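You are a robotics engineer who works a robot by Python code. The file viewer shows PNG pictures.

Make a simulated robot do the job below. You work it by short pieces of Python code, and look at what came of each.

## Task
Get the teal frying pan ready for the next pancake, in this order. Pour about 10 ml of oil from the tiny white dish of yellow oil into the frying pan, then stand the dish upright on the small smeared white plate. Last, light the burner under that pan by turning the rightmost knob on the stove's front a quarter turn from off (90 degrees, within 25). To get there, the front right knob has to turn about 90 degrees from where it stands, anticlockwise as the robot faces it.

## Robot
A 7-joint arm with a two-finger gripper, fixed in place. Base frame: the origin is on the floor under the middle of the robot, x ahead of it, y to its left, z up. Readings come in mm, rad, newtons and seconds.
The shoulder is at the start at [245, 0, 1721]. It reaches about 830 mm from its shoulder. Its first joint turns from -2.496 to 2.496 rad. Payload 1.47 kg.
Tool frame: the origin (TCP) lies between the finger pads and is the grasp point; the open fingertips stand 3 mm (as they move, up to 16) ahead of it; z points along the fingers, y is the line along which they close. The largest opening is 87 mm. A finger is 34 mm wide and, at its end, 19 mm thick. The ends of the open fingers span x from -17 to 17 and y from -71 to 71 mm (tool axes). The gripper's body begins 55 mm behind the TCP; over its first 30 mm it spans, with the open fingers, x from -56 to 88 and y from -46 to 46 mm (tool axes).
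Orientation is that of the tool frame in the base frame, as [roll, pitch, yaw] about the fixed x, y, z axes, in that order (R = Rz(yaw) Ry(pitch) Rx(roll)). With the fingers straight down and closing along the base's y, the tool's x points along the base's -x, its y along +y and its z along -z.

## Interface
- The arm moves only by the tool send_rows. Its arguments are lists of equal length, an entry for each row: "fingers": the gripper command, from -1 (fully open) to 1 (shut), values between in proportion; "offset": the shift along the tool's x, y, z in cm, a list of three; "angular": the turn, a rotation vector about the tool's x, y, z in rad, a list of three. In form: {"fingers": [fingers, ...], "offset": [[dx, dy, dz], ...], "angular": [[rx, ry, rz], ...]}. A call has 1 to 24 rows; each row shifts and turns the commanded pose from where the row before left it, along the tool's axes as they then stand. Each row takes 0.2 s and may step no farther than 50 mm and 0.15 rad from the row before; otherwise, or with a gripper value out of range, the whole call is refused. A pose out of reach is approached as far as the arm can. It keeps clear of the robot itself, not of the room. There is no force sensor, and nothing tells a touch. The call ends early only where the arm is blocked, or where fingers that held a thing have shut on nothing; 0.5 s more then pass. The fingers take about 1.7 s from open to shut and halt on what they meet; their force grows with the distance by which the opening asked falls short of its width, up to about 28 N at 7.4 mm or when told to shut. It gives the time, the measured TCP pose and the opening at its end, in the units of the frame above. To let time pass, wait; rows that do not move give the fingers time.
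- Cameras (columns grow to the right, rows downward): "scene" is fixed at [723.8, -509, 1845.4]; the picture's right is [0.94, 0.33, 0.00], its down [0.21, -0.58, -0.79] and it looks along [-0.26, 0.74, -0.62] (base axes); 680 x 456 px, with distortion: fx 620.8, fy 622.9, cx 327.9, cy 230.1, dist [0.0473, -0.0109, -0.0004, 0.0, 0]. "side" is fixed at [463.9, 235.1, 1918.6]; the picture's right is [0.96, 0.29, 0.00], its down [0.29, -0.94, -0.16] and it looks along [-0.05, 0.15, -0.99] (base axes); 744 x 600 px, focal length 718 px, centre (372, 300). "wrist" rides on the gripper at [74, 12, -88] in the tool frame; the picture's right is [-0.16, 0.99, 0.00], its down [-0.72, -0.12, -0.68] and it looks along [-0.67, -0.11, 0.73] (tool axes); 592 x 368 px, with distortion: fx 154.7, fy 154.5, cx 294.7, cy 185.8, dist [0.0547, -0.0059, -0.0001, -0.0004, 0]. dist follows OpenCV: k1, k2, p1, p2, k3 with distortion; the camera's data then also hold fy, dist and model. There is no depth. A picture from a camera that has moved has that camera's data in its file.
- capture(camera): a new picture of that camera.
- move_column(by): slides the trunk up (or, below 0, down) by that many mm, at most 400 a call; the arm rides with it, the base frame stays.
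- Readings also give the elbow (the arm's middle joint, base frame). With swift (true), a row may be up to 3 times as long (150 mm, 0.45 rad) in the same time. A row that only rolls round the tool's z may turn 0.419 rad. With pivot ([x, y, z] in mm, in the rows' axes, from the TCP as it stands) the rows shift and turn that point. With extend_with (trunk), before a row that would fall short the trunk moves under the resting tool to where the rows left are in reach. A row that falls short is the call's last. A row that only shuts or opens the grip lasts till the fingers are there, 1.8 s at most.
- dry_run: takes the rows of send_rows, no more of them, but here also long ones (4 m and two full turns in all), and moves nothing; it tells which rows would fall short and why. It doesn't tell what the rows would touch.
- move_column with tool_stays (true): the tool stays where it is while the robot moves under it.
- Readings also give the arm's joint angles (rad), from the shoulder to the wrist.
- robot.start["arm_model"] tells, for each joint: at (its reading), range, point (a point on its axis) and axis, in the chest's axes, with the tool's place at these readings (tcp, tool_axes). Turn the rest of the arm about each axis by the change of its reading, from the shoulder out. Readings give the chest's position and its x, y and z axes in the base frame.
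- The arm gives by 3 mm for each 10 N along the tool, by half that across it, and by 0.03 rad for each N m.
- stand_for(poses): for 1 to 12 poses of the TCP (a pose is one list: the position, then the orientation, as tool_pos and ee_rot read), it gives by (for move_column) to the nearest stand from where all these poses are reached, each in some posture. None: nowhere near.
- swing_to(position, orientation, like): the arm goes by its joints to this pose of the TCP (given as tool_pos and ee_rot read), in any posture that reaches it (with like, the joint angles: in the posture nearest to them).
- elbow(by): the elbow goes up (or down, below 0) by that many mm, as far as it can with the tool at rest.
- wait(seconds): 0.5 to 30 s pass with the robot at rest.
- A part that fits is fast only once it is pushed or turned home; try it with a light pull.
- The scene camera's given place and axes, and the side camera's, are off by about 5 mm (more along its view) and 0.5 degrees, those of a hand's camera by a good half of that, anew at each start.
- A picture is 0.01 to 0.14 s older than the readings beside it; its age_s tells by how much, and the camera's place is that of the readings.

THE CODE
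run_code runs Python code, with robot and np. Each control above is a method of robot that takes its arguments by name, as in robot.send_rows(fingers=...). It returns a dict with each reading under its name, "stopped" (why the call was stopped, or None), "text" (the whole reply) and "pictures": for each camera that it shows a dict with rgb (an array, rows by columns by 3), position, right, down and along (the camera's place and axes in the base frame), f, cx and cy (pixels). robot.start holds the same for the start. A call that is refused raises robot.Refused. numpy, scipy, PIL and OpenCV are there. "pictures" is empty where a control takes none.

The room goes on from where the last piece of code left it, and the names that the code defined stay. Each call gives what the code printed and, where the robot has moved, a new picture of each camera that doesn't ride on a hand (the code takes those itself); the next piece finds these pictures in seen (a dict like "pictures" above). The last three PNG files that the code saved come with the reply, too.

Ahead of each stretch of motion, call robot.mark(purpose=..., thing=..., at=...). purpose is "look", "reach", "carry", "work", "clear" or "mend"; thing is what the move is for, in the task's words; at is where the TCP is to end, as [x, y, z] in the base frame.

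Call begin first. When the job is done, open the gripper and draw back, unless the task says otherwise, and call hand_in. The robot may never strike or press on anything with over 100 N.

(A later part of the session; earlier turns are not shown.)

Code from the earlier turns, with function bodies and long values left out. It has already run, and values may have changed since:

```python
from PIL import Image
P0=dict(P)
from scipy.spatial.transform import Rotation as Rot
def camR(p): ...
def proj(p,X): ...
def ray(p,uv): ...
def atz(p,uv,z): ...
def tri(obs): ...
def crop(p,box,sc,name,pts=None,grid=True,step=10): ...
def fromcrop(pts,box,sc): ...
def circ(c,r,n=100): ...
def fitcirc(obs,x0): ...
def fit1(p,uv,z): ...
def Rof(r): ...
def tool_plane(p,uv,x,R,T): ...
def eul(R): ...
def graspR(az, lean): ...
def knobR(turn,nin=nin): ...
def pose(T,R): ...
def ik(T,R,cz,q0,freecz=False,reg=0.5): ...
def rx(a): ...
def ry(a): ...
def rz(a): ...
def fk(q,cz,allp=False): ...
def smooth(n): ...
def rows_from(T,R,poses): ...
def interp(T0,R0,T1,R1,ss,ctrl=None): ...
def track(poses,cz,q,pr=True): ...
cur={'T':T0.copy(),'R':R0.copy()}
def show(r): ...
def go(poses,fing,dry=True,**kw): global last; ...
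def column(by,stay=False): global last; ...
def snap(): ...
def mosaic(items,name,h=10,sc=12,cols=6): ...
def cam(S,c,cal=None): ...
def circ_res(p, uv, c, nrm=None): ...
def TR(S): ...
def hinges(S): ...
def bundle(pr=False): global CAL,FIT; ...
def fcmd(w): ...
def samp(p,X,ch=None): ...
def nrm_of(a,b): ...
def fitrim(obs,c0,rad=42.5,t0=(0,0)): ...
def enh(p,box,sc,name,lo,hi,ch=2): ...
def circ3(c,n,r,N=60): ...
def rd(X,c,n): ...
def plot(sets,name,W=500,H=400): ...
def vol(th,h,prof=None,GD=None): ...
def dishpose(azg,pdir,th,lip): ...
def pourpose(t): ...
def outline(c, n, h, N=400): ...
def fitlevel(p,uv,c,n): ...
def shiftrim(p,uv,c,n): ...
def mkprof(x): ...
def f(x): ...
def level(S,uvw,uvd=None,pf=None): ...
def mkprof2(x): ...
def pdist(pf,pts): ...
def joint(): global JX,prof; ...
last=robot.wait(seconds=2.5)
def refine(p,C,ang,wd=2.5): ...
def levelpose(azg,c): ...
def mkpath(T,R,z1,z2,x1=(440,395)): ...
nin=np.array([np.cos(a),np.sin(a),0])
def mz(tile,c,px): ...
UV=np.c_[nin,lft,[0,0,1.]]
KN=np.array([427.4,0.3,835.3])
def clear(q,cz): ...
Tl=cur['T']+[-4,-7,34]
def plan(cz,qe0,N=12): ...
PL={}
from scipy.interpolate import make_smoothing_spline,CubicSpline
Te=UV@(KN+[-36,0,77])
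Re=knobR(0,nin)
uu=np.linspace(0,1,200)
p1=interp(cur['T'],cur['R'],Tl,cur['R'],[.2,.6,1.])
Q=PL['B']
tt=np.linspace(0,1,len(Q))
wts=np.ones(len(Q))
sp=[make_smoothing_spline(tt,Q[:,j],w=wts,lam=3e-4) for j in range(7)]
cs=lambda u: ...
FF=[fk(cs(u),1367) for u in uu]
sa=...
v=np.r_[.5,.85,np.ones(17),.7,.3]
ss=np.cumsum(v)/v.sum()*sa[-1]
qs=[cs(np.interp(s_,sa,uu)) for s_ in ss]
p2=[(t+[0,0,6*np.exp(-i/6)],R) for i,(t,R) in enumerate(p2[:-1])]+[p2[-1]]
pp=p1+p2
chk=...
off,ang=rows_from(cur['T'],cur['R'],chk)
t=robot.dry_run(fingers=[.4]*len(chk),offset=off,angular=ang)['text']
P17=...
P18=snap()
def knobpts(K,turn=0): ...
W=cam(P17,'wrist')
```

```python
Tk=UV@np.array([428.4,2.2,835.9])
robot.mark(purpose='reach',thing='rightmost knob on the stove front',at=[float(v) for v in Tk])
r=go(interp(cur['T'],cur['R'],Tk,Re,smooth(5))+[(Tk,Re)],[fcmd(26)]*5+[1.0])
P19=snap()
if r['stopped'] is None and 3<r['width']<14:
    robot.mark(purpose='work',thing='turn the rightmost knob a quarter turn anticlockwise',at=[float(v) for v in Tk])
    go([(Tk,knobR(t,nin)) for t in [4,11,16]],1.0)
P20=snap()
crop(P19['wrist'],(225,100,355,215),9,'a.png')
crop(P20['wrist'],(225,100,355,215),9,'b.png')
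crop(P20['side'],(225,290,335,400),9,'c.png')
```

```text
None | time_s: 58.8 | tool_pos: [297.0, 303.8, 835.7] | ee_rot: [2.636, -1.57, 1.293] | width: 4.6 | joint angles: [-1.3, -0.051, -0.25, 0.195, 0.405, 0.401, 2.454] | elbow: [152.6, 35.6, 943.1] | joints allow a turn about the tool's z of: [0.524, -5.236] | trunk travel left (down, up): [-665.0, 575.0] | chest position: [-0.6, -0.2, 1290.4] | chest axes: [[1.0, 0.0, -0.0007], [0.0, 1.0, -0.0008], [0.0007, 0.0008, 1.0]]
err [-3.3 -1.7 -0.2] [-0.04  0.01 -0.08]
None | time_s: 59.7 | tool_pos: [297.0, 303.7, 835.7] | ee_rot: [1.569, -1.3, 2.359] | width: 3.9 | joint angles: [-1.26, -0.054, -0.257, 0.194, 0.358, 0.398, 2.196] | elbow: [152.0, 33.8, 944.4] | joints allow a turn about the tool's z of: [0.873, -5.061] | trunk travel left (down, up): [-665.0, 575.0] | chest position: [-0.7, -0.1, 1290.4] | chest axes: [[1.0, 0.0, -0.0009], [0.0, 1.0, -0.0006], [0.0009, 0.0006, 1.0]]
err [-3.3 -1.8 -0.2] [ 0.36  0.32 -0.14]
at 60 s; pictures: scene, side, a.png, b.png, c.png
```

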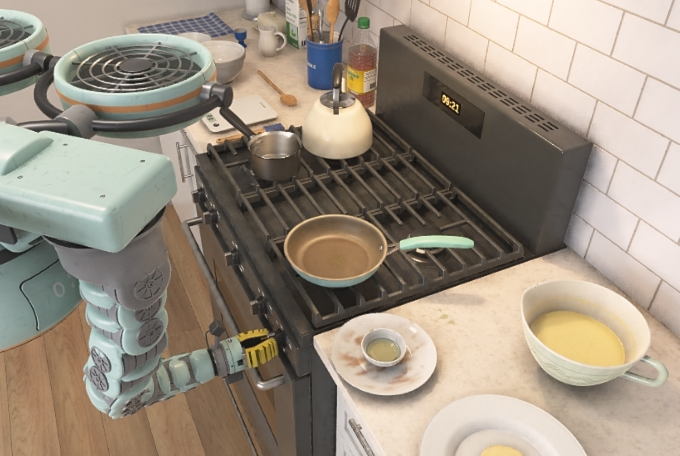

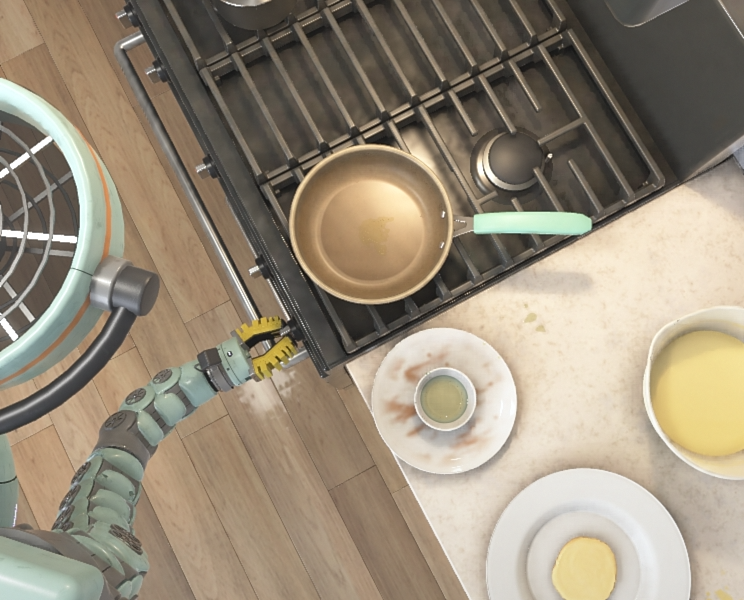

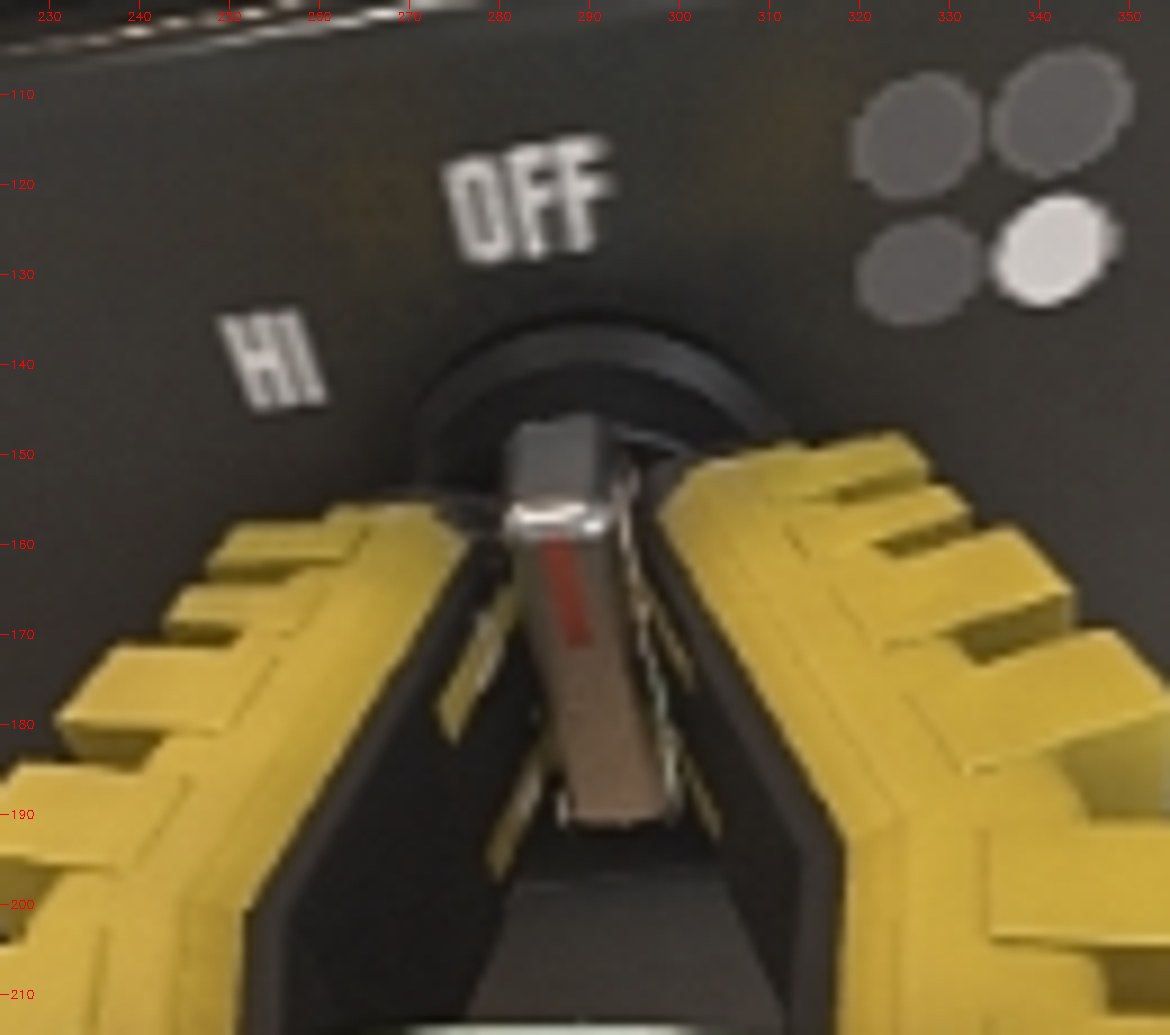

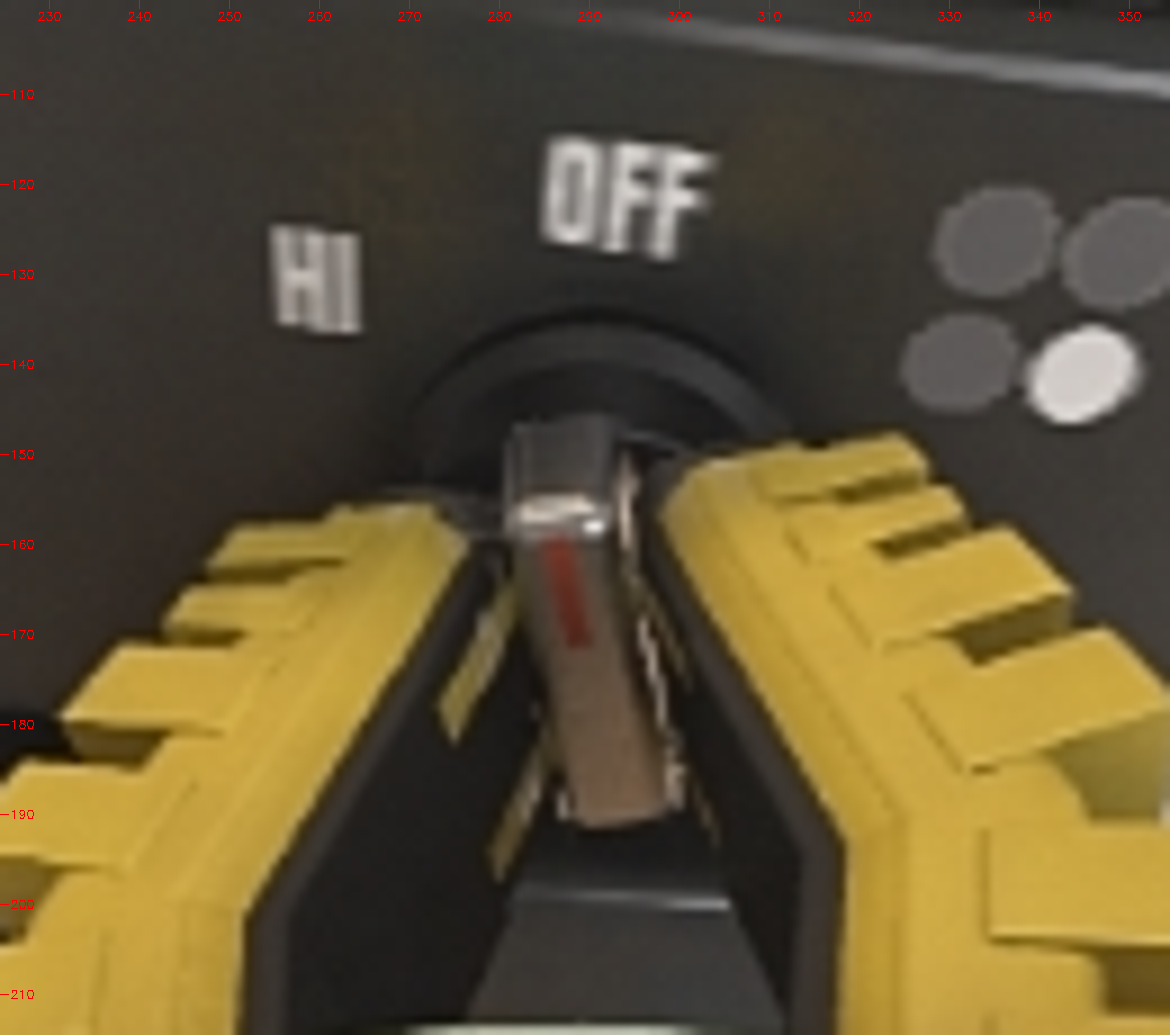

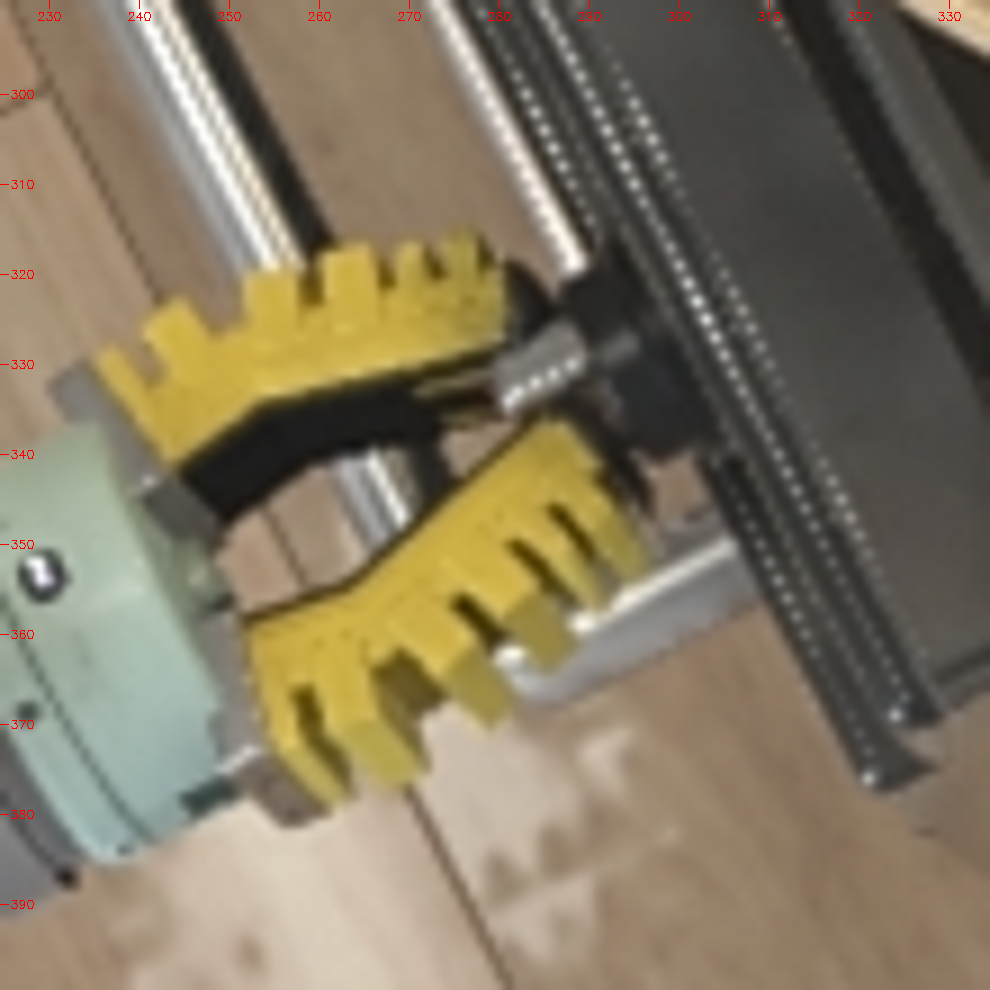

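```python
Tk2=Tk-1.5*nin
robot.mark(purpose='work',thing='turn the rightmost knob a quarter turn anticlockwise',at=[float(v) for v in Tk2])
v=np.r_[.5,np.ones(8),.7,.3];u=np.cumsum(v)/v.sum()
go([(Tk+(Tk2-Tk)*min(1,3*x),knobR(16+74.7*x,nin)) for x in u],1.0)
P21=snap()
crop(P21['wrist'],(150,20,480,300),4,'a.png',step=20)
crop(P21['scene'],(215,200,400,390),6,'b.png')
```

```text
None | time_s: 62.2 | tool_pos: [297.0, 303.3, 836.0] | ee_rot: [1.57, 0.013, 2.356] | width: 2.9 | joint angles: [-1.056, -0.077, -0.283, 0.187, 0.115, 0.387, 0.962] | elbow: [143.8, 36.1, 949.9] | joints allow a turn about the tool's z of: [2.269, -3.665] | trunk travel left (down, up): [-665.0, 575.0] | chest position: [-0.4, 0.1, 1290.4] | chest axes: [[1.0, 0.0, -0.0004], [0.0, 1.0, -0.0003], [0.0004, 0.0003, 1.0]]
err [-2.2 -1.2  0.1] [ 0.   -0.06 -0.21]
at 62 s; pictures: scene, side, a.png, b.png
```

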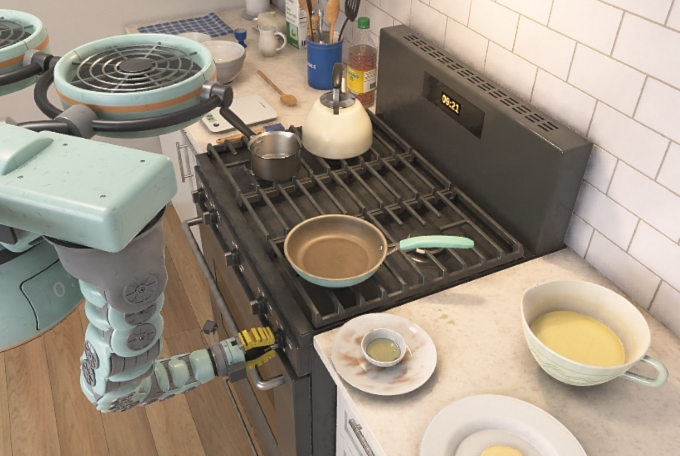

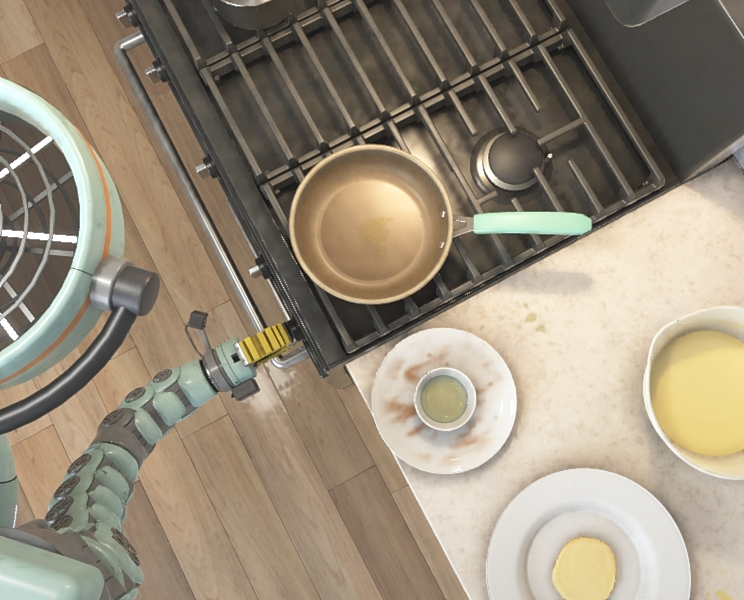

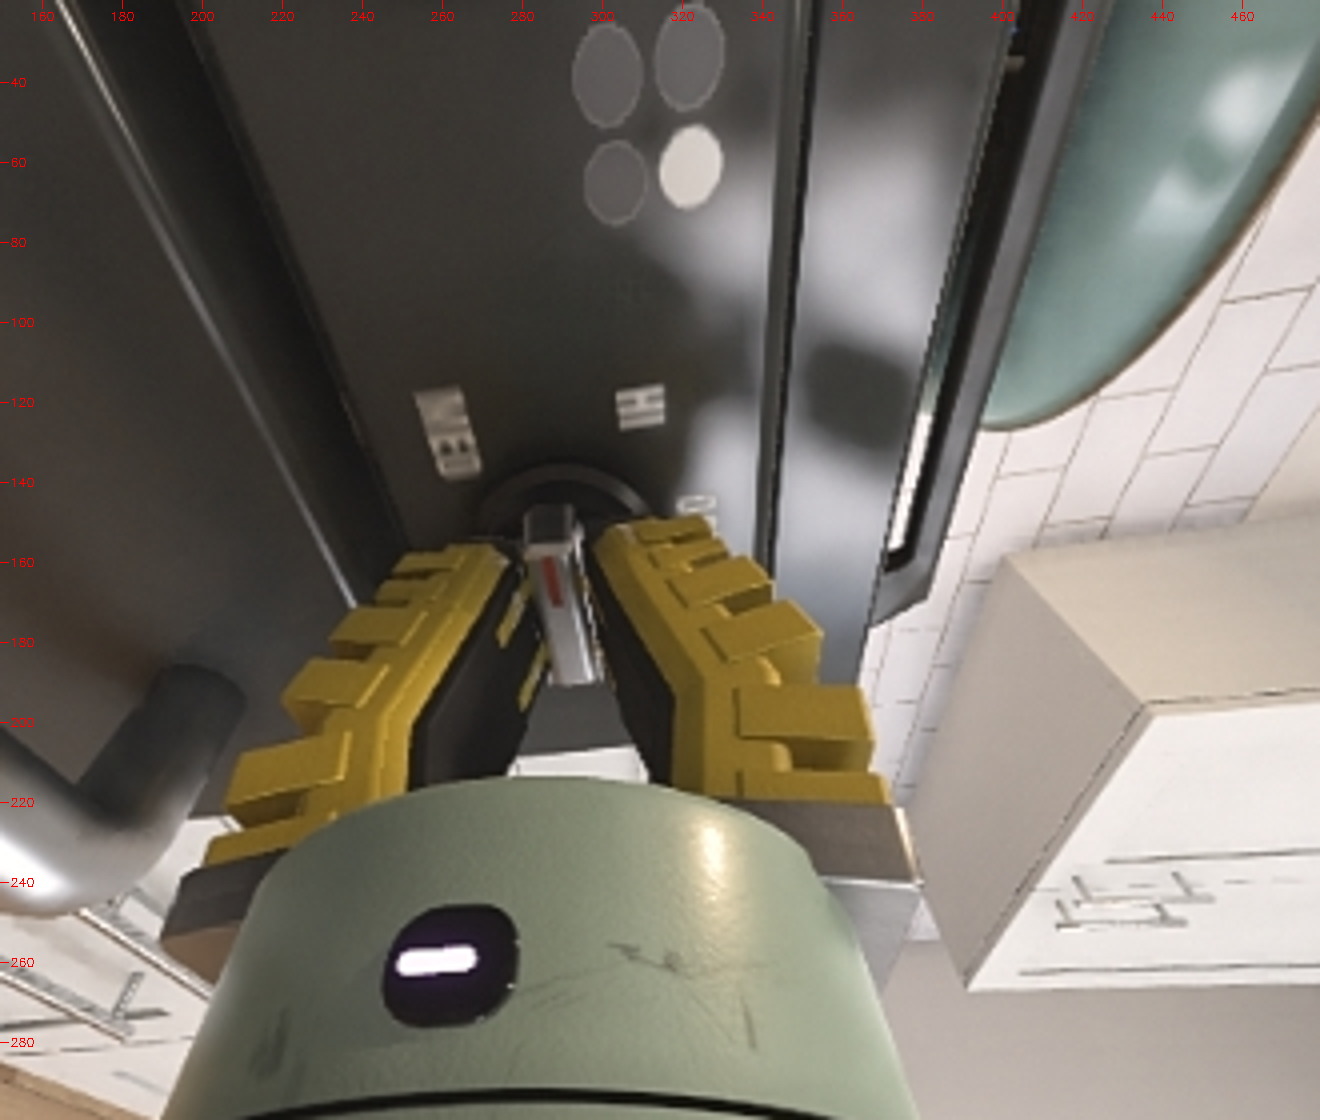

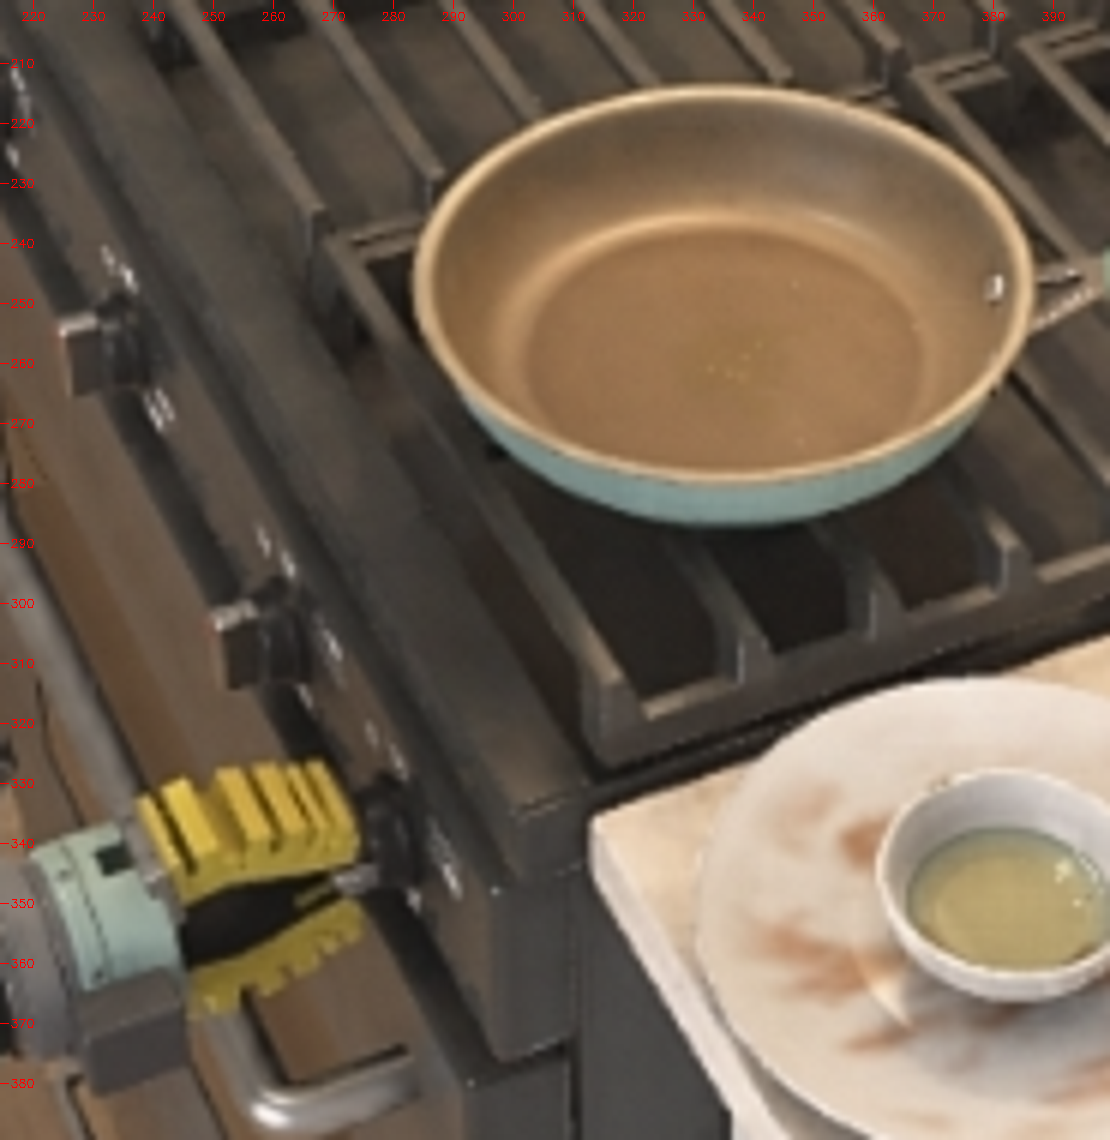

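```python
Rk=cur['R'];ok=None
for end in [(325,10,925),(335,10,915),(335,2,890),(345,2,900),(330,2,860),(355,2,880)]:
    Tend=UV@np.array(end,float)
    pp=[(cur['T'],Rk)]+interp(cur['T'],Rk,Tend,Rk,smooth(10),ctrl=[cur['T']-45*nin,cur['T']-75*nin])
    fg=[fcmd(28)]*4+[-1.]*7
    off,ang=rows_from(cur['T'],Rk,pp);t=robot.dry_run(fingers=fg,offset=off,angular=ang)['text'];print(end,t)
    if t.startswith('every'): ok=True;break
if ok:
    robot.mark(purpose='clear',thing='rightmost knob on the stove front',at=[float(v) for v in Tend])
    go(pp,fg)
    P22=snap()
    crop(P22['wrist'],(0,0,592,368),3,'a.png',step=20)
    crop(P22['side'],(225,235,345,385),7,'b.png')
    crop(P22['scene'],(180,170,470,410),4,'c.png',step=20)
```

```text
(325, 10, 925) every row is in reach
None | time_s: 65.3 | tool_pos: [221.1, 236.5, 924.3] | ee_rot: [1.577, 0.016, 2.363] | width: 87.0 | joint angles: [-1.421, -0.227, -0.56, 0.328, -0.22, 0.379, 0.857] | elbow: [74.2, -40.1, 1031.1] | joints allow a turn about the tool's z of: [2.618, -0.349] | trunk travel left (down, up): [-665.0, 575.0] | chest position: [-0.2, 0.3, 1290.4] | chest axes: [[1.0, 0.0, -0.0001], [0.0, 1.0, 0.0], [0.0001, 0.0, 1.0]]
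err [-0.8 -1.2 -0.7] [-0.41  0.1   0.18]
at 65 s; pictures: scene, side, a.png, b.png, c.png
```

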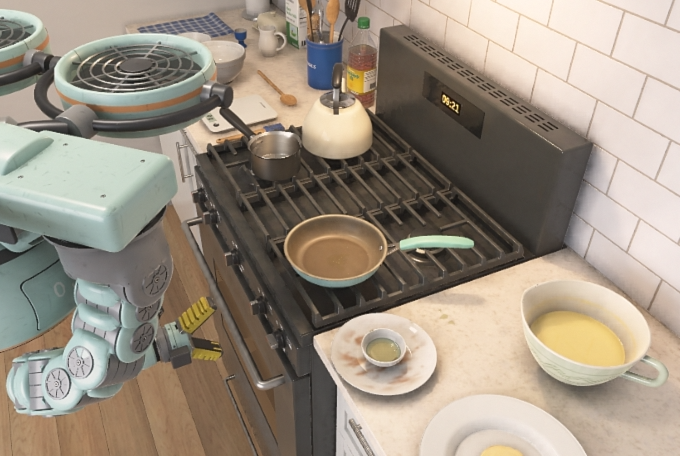

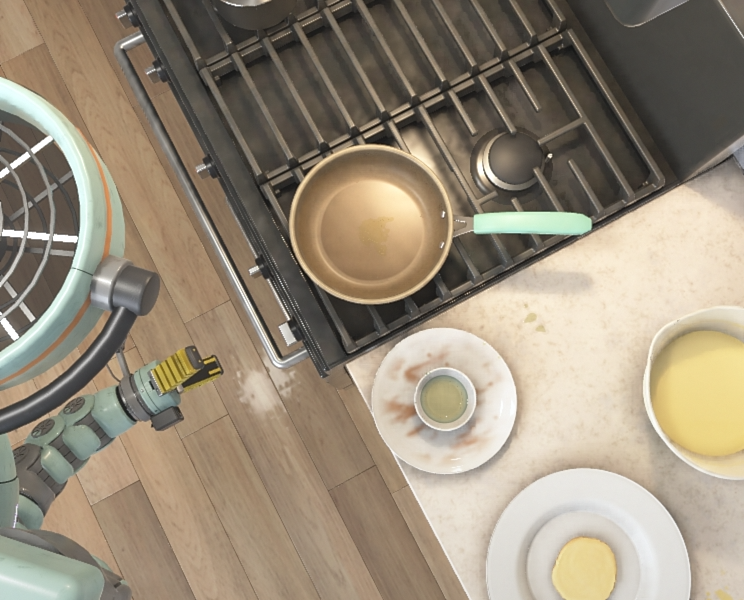

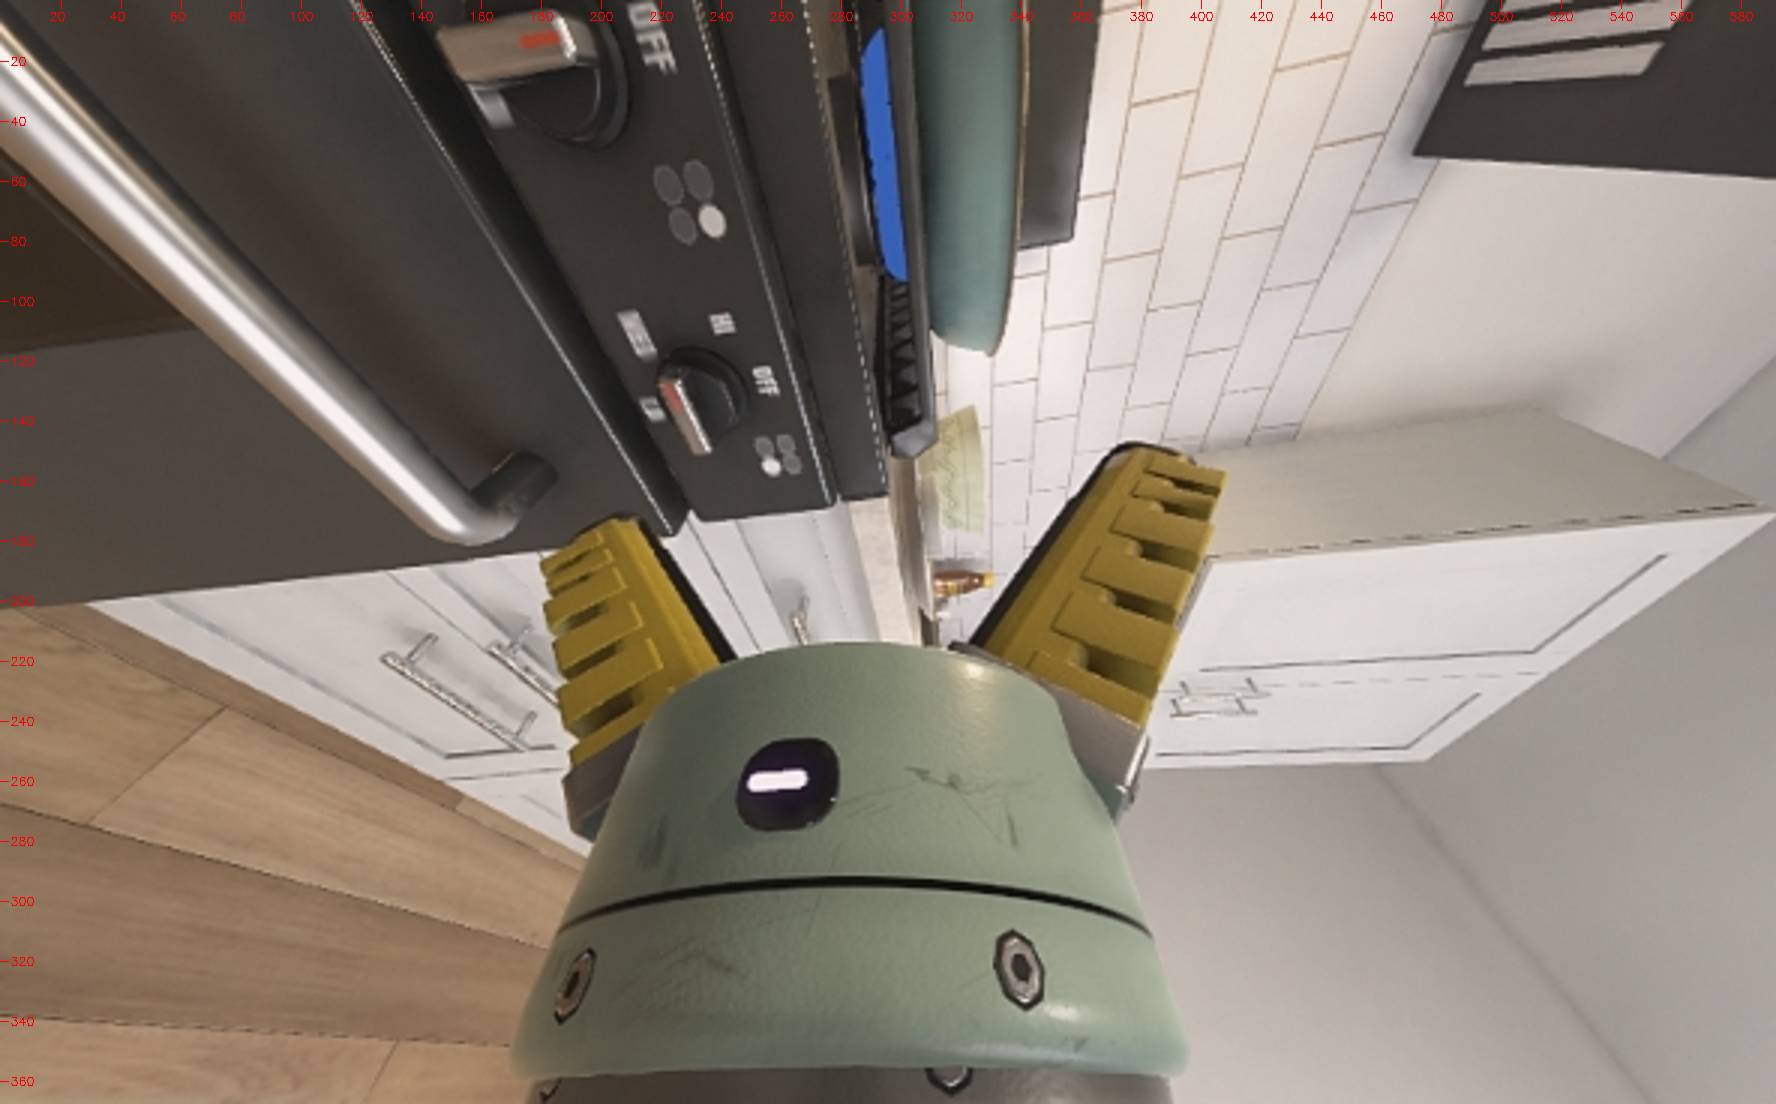

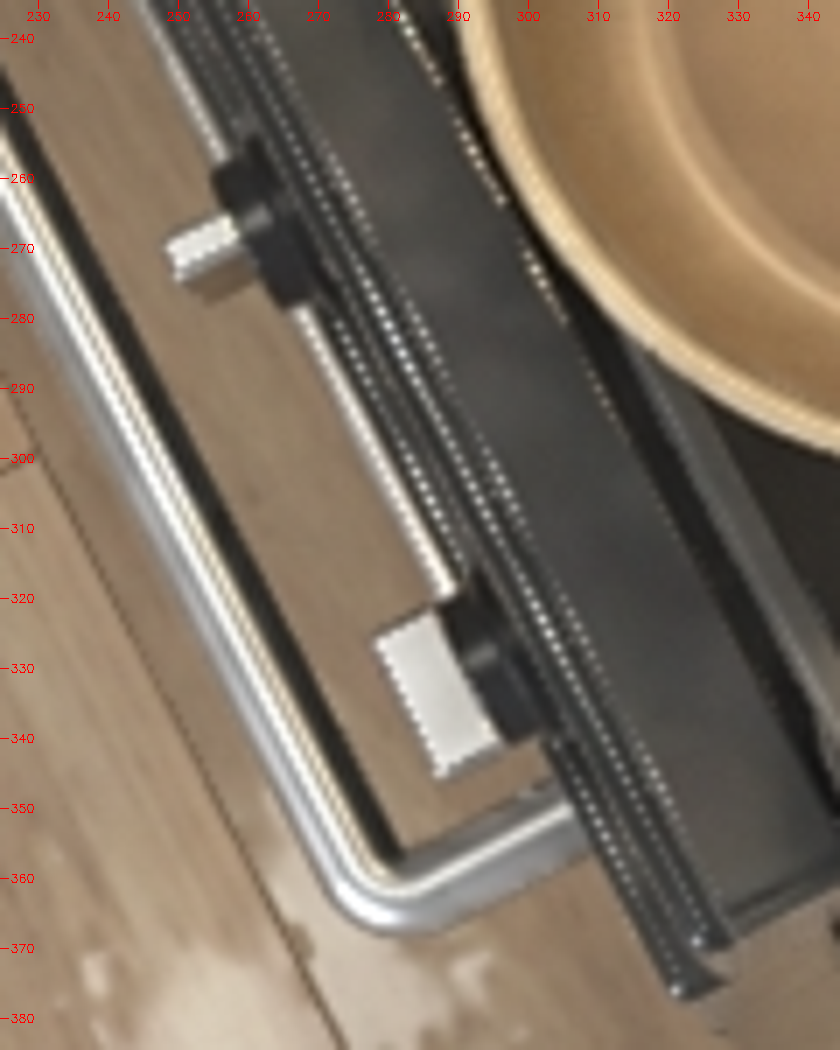

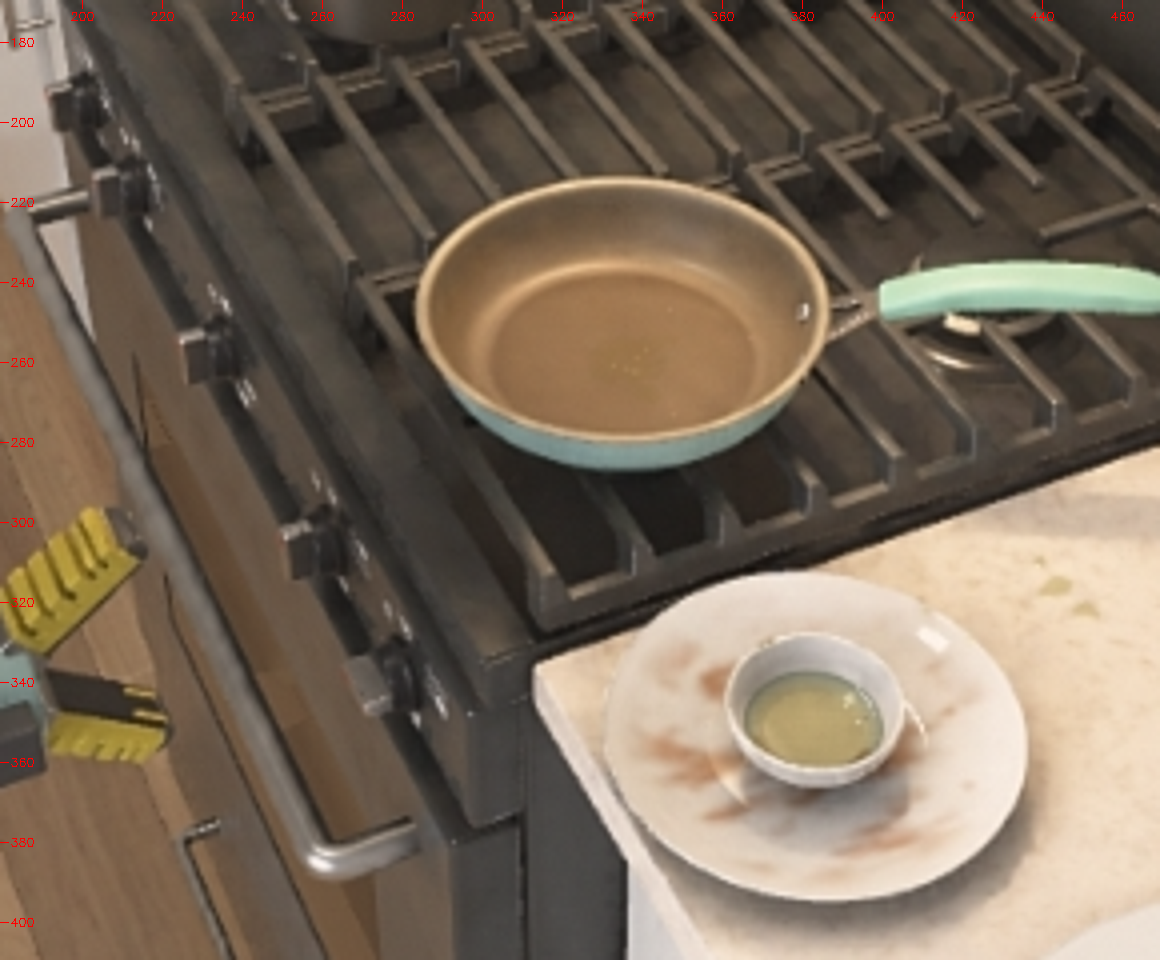

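```python
P23=snap();W=cam(P23,'wrist')
v=ray(W,fromcrop([(665,381),(701,451)],(0,0),3));o_=W['position'];Y=(o_+v*((427.4-o_@nin)/(v@nin))[:,None])@UV
print(Y.round(1),'knob angle',np.degrees(np.arctan2(Y[0,1]-Y[1,1],Y[0,2]-Y[1,2])).round(1))
Image.fromarray(np.hstack([P0['side']['rgb'],P23['side']['rgb']])).save('a.png')
crop(P23['side'],(400,290,570,450),6,'b.png')
```

```text
[[427.4  18.7 836.4]
 [427.4 -14.7 837.5]] knob angle 91.8
at 65 s; pictures: a.png, b.png
```

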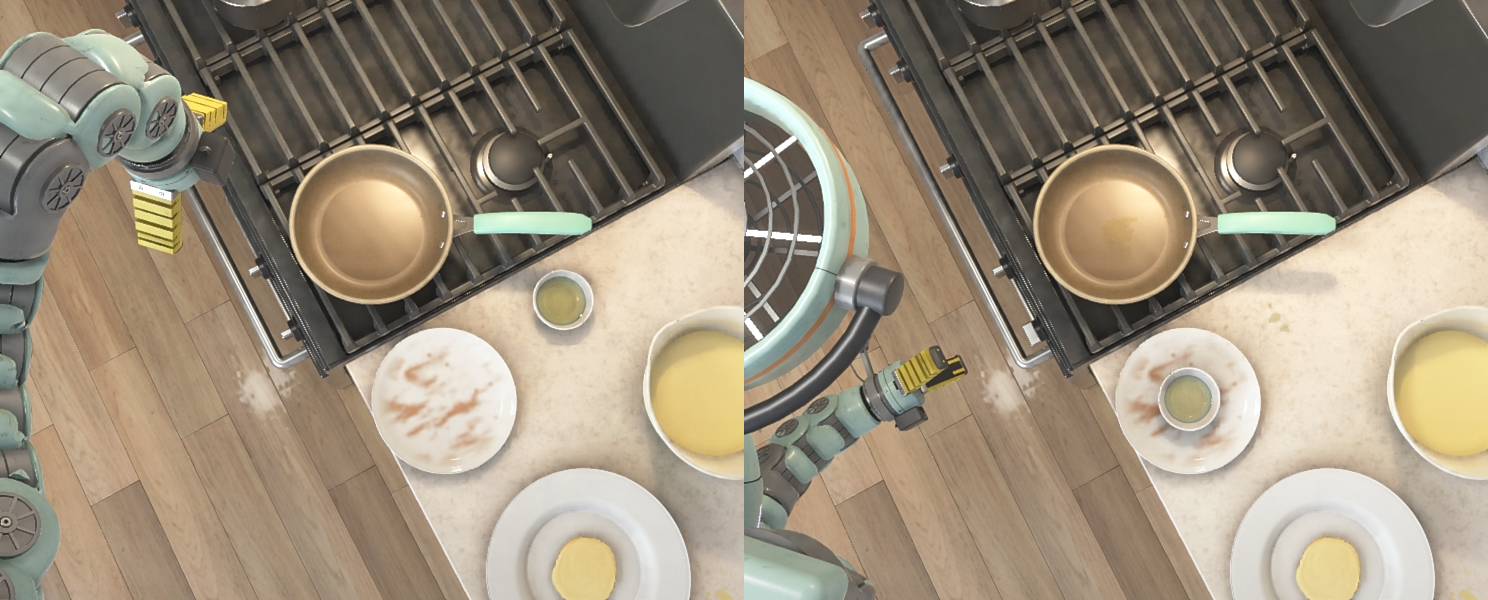

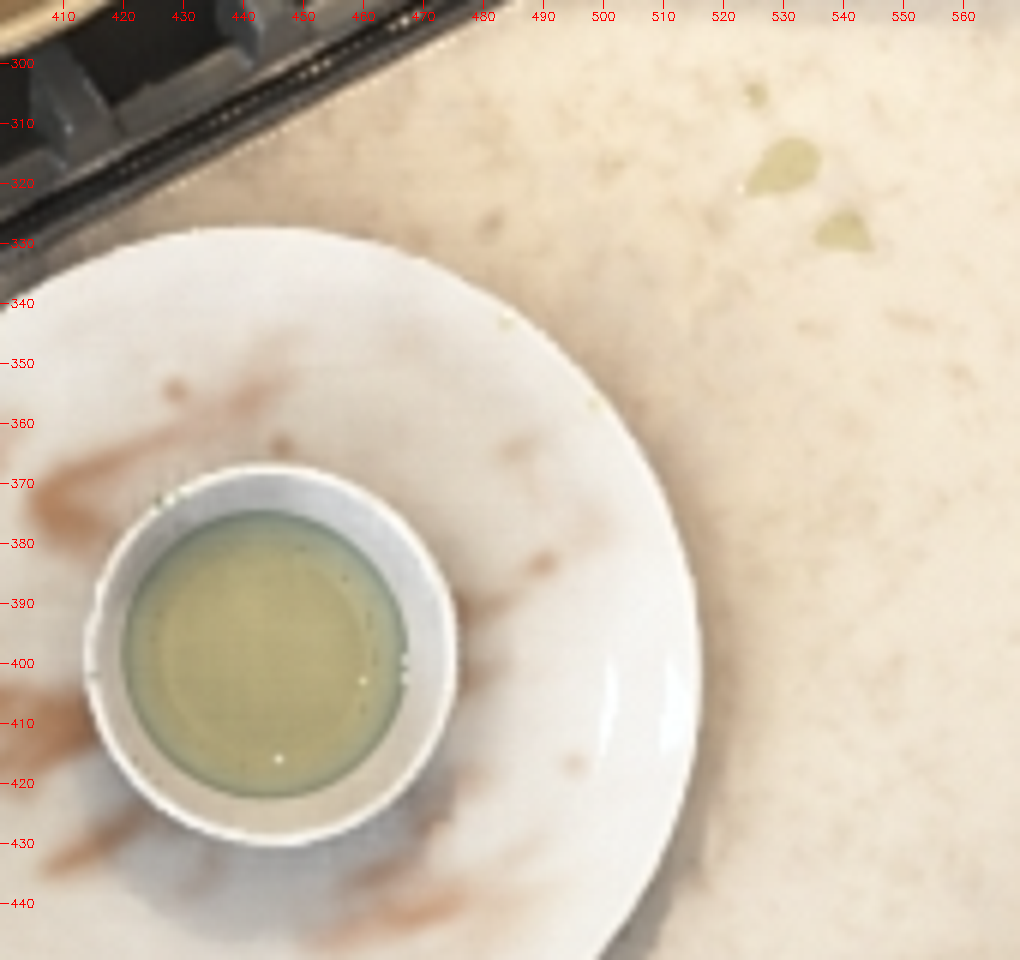

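Request:
hand_in()

```text
Handed in.
```

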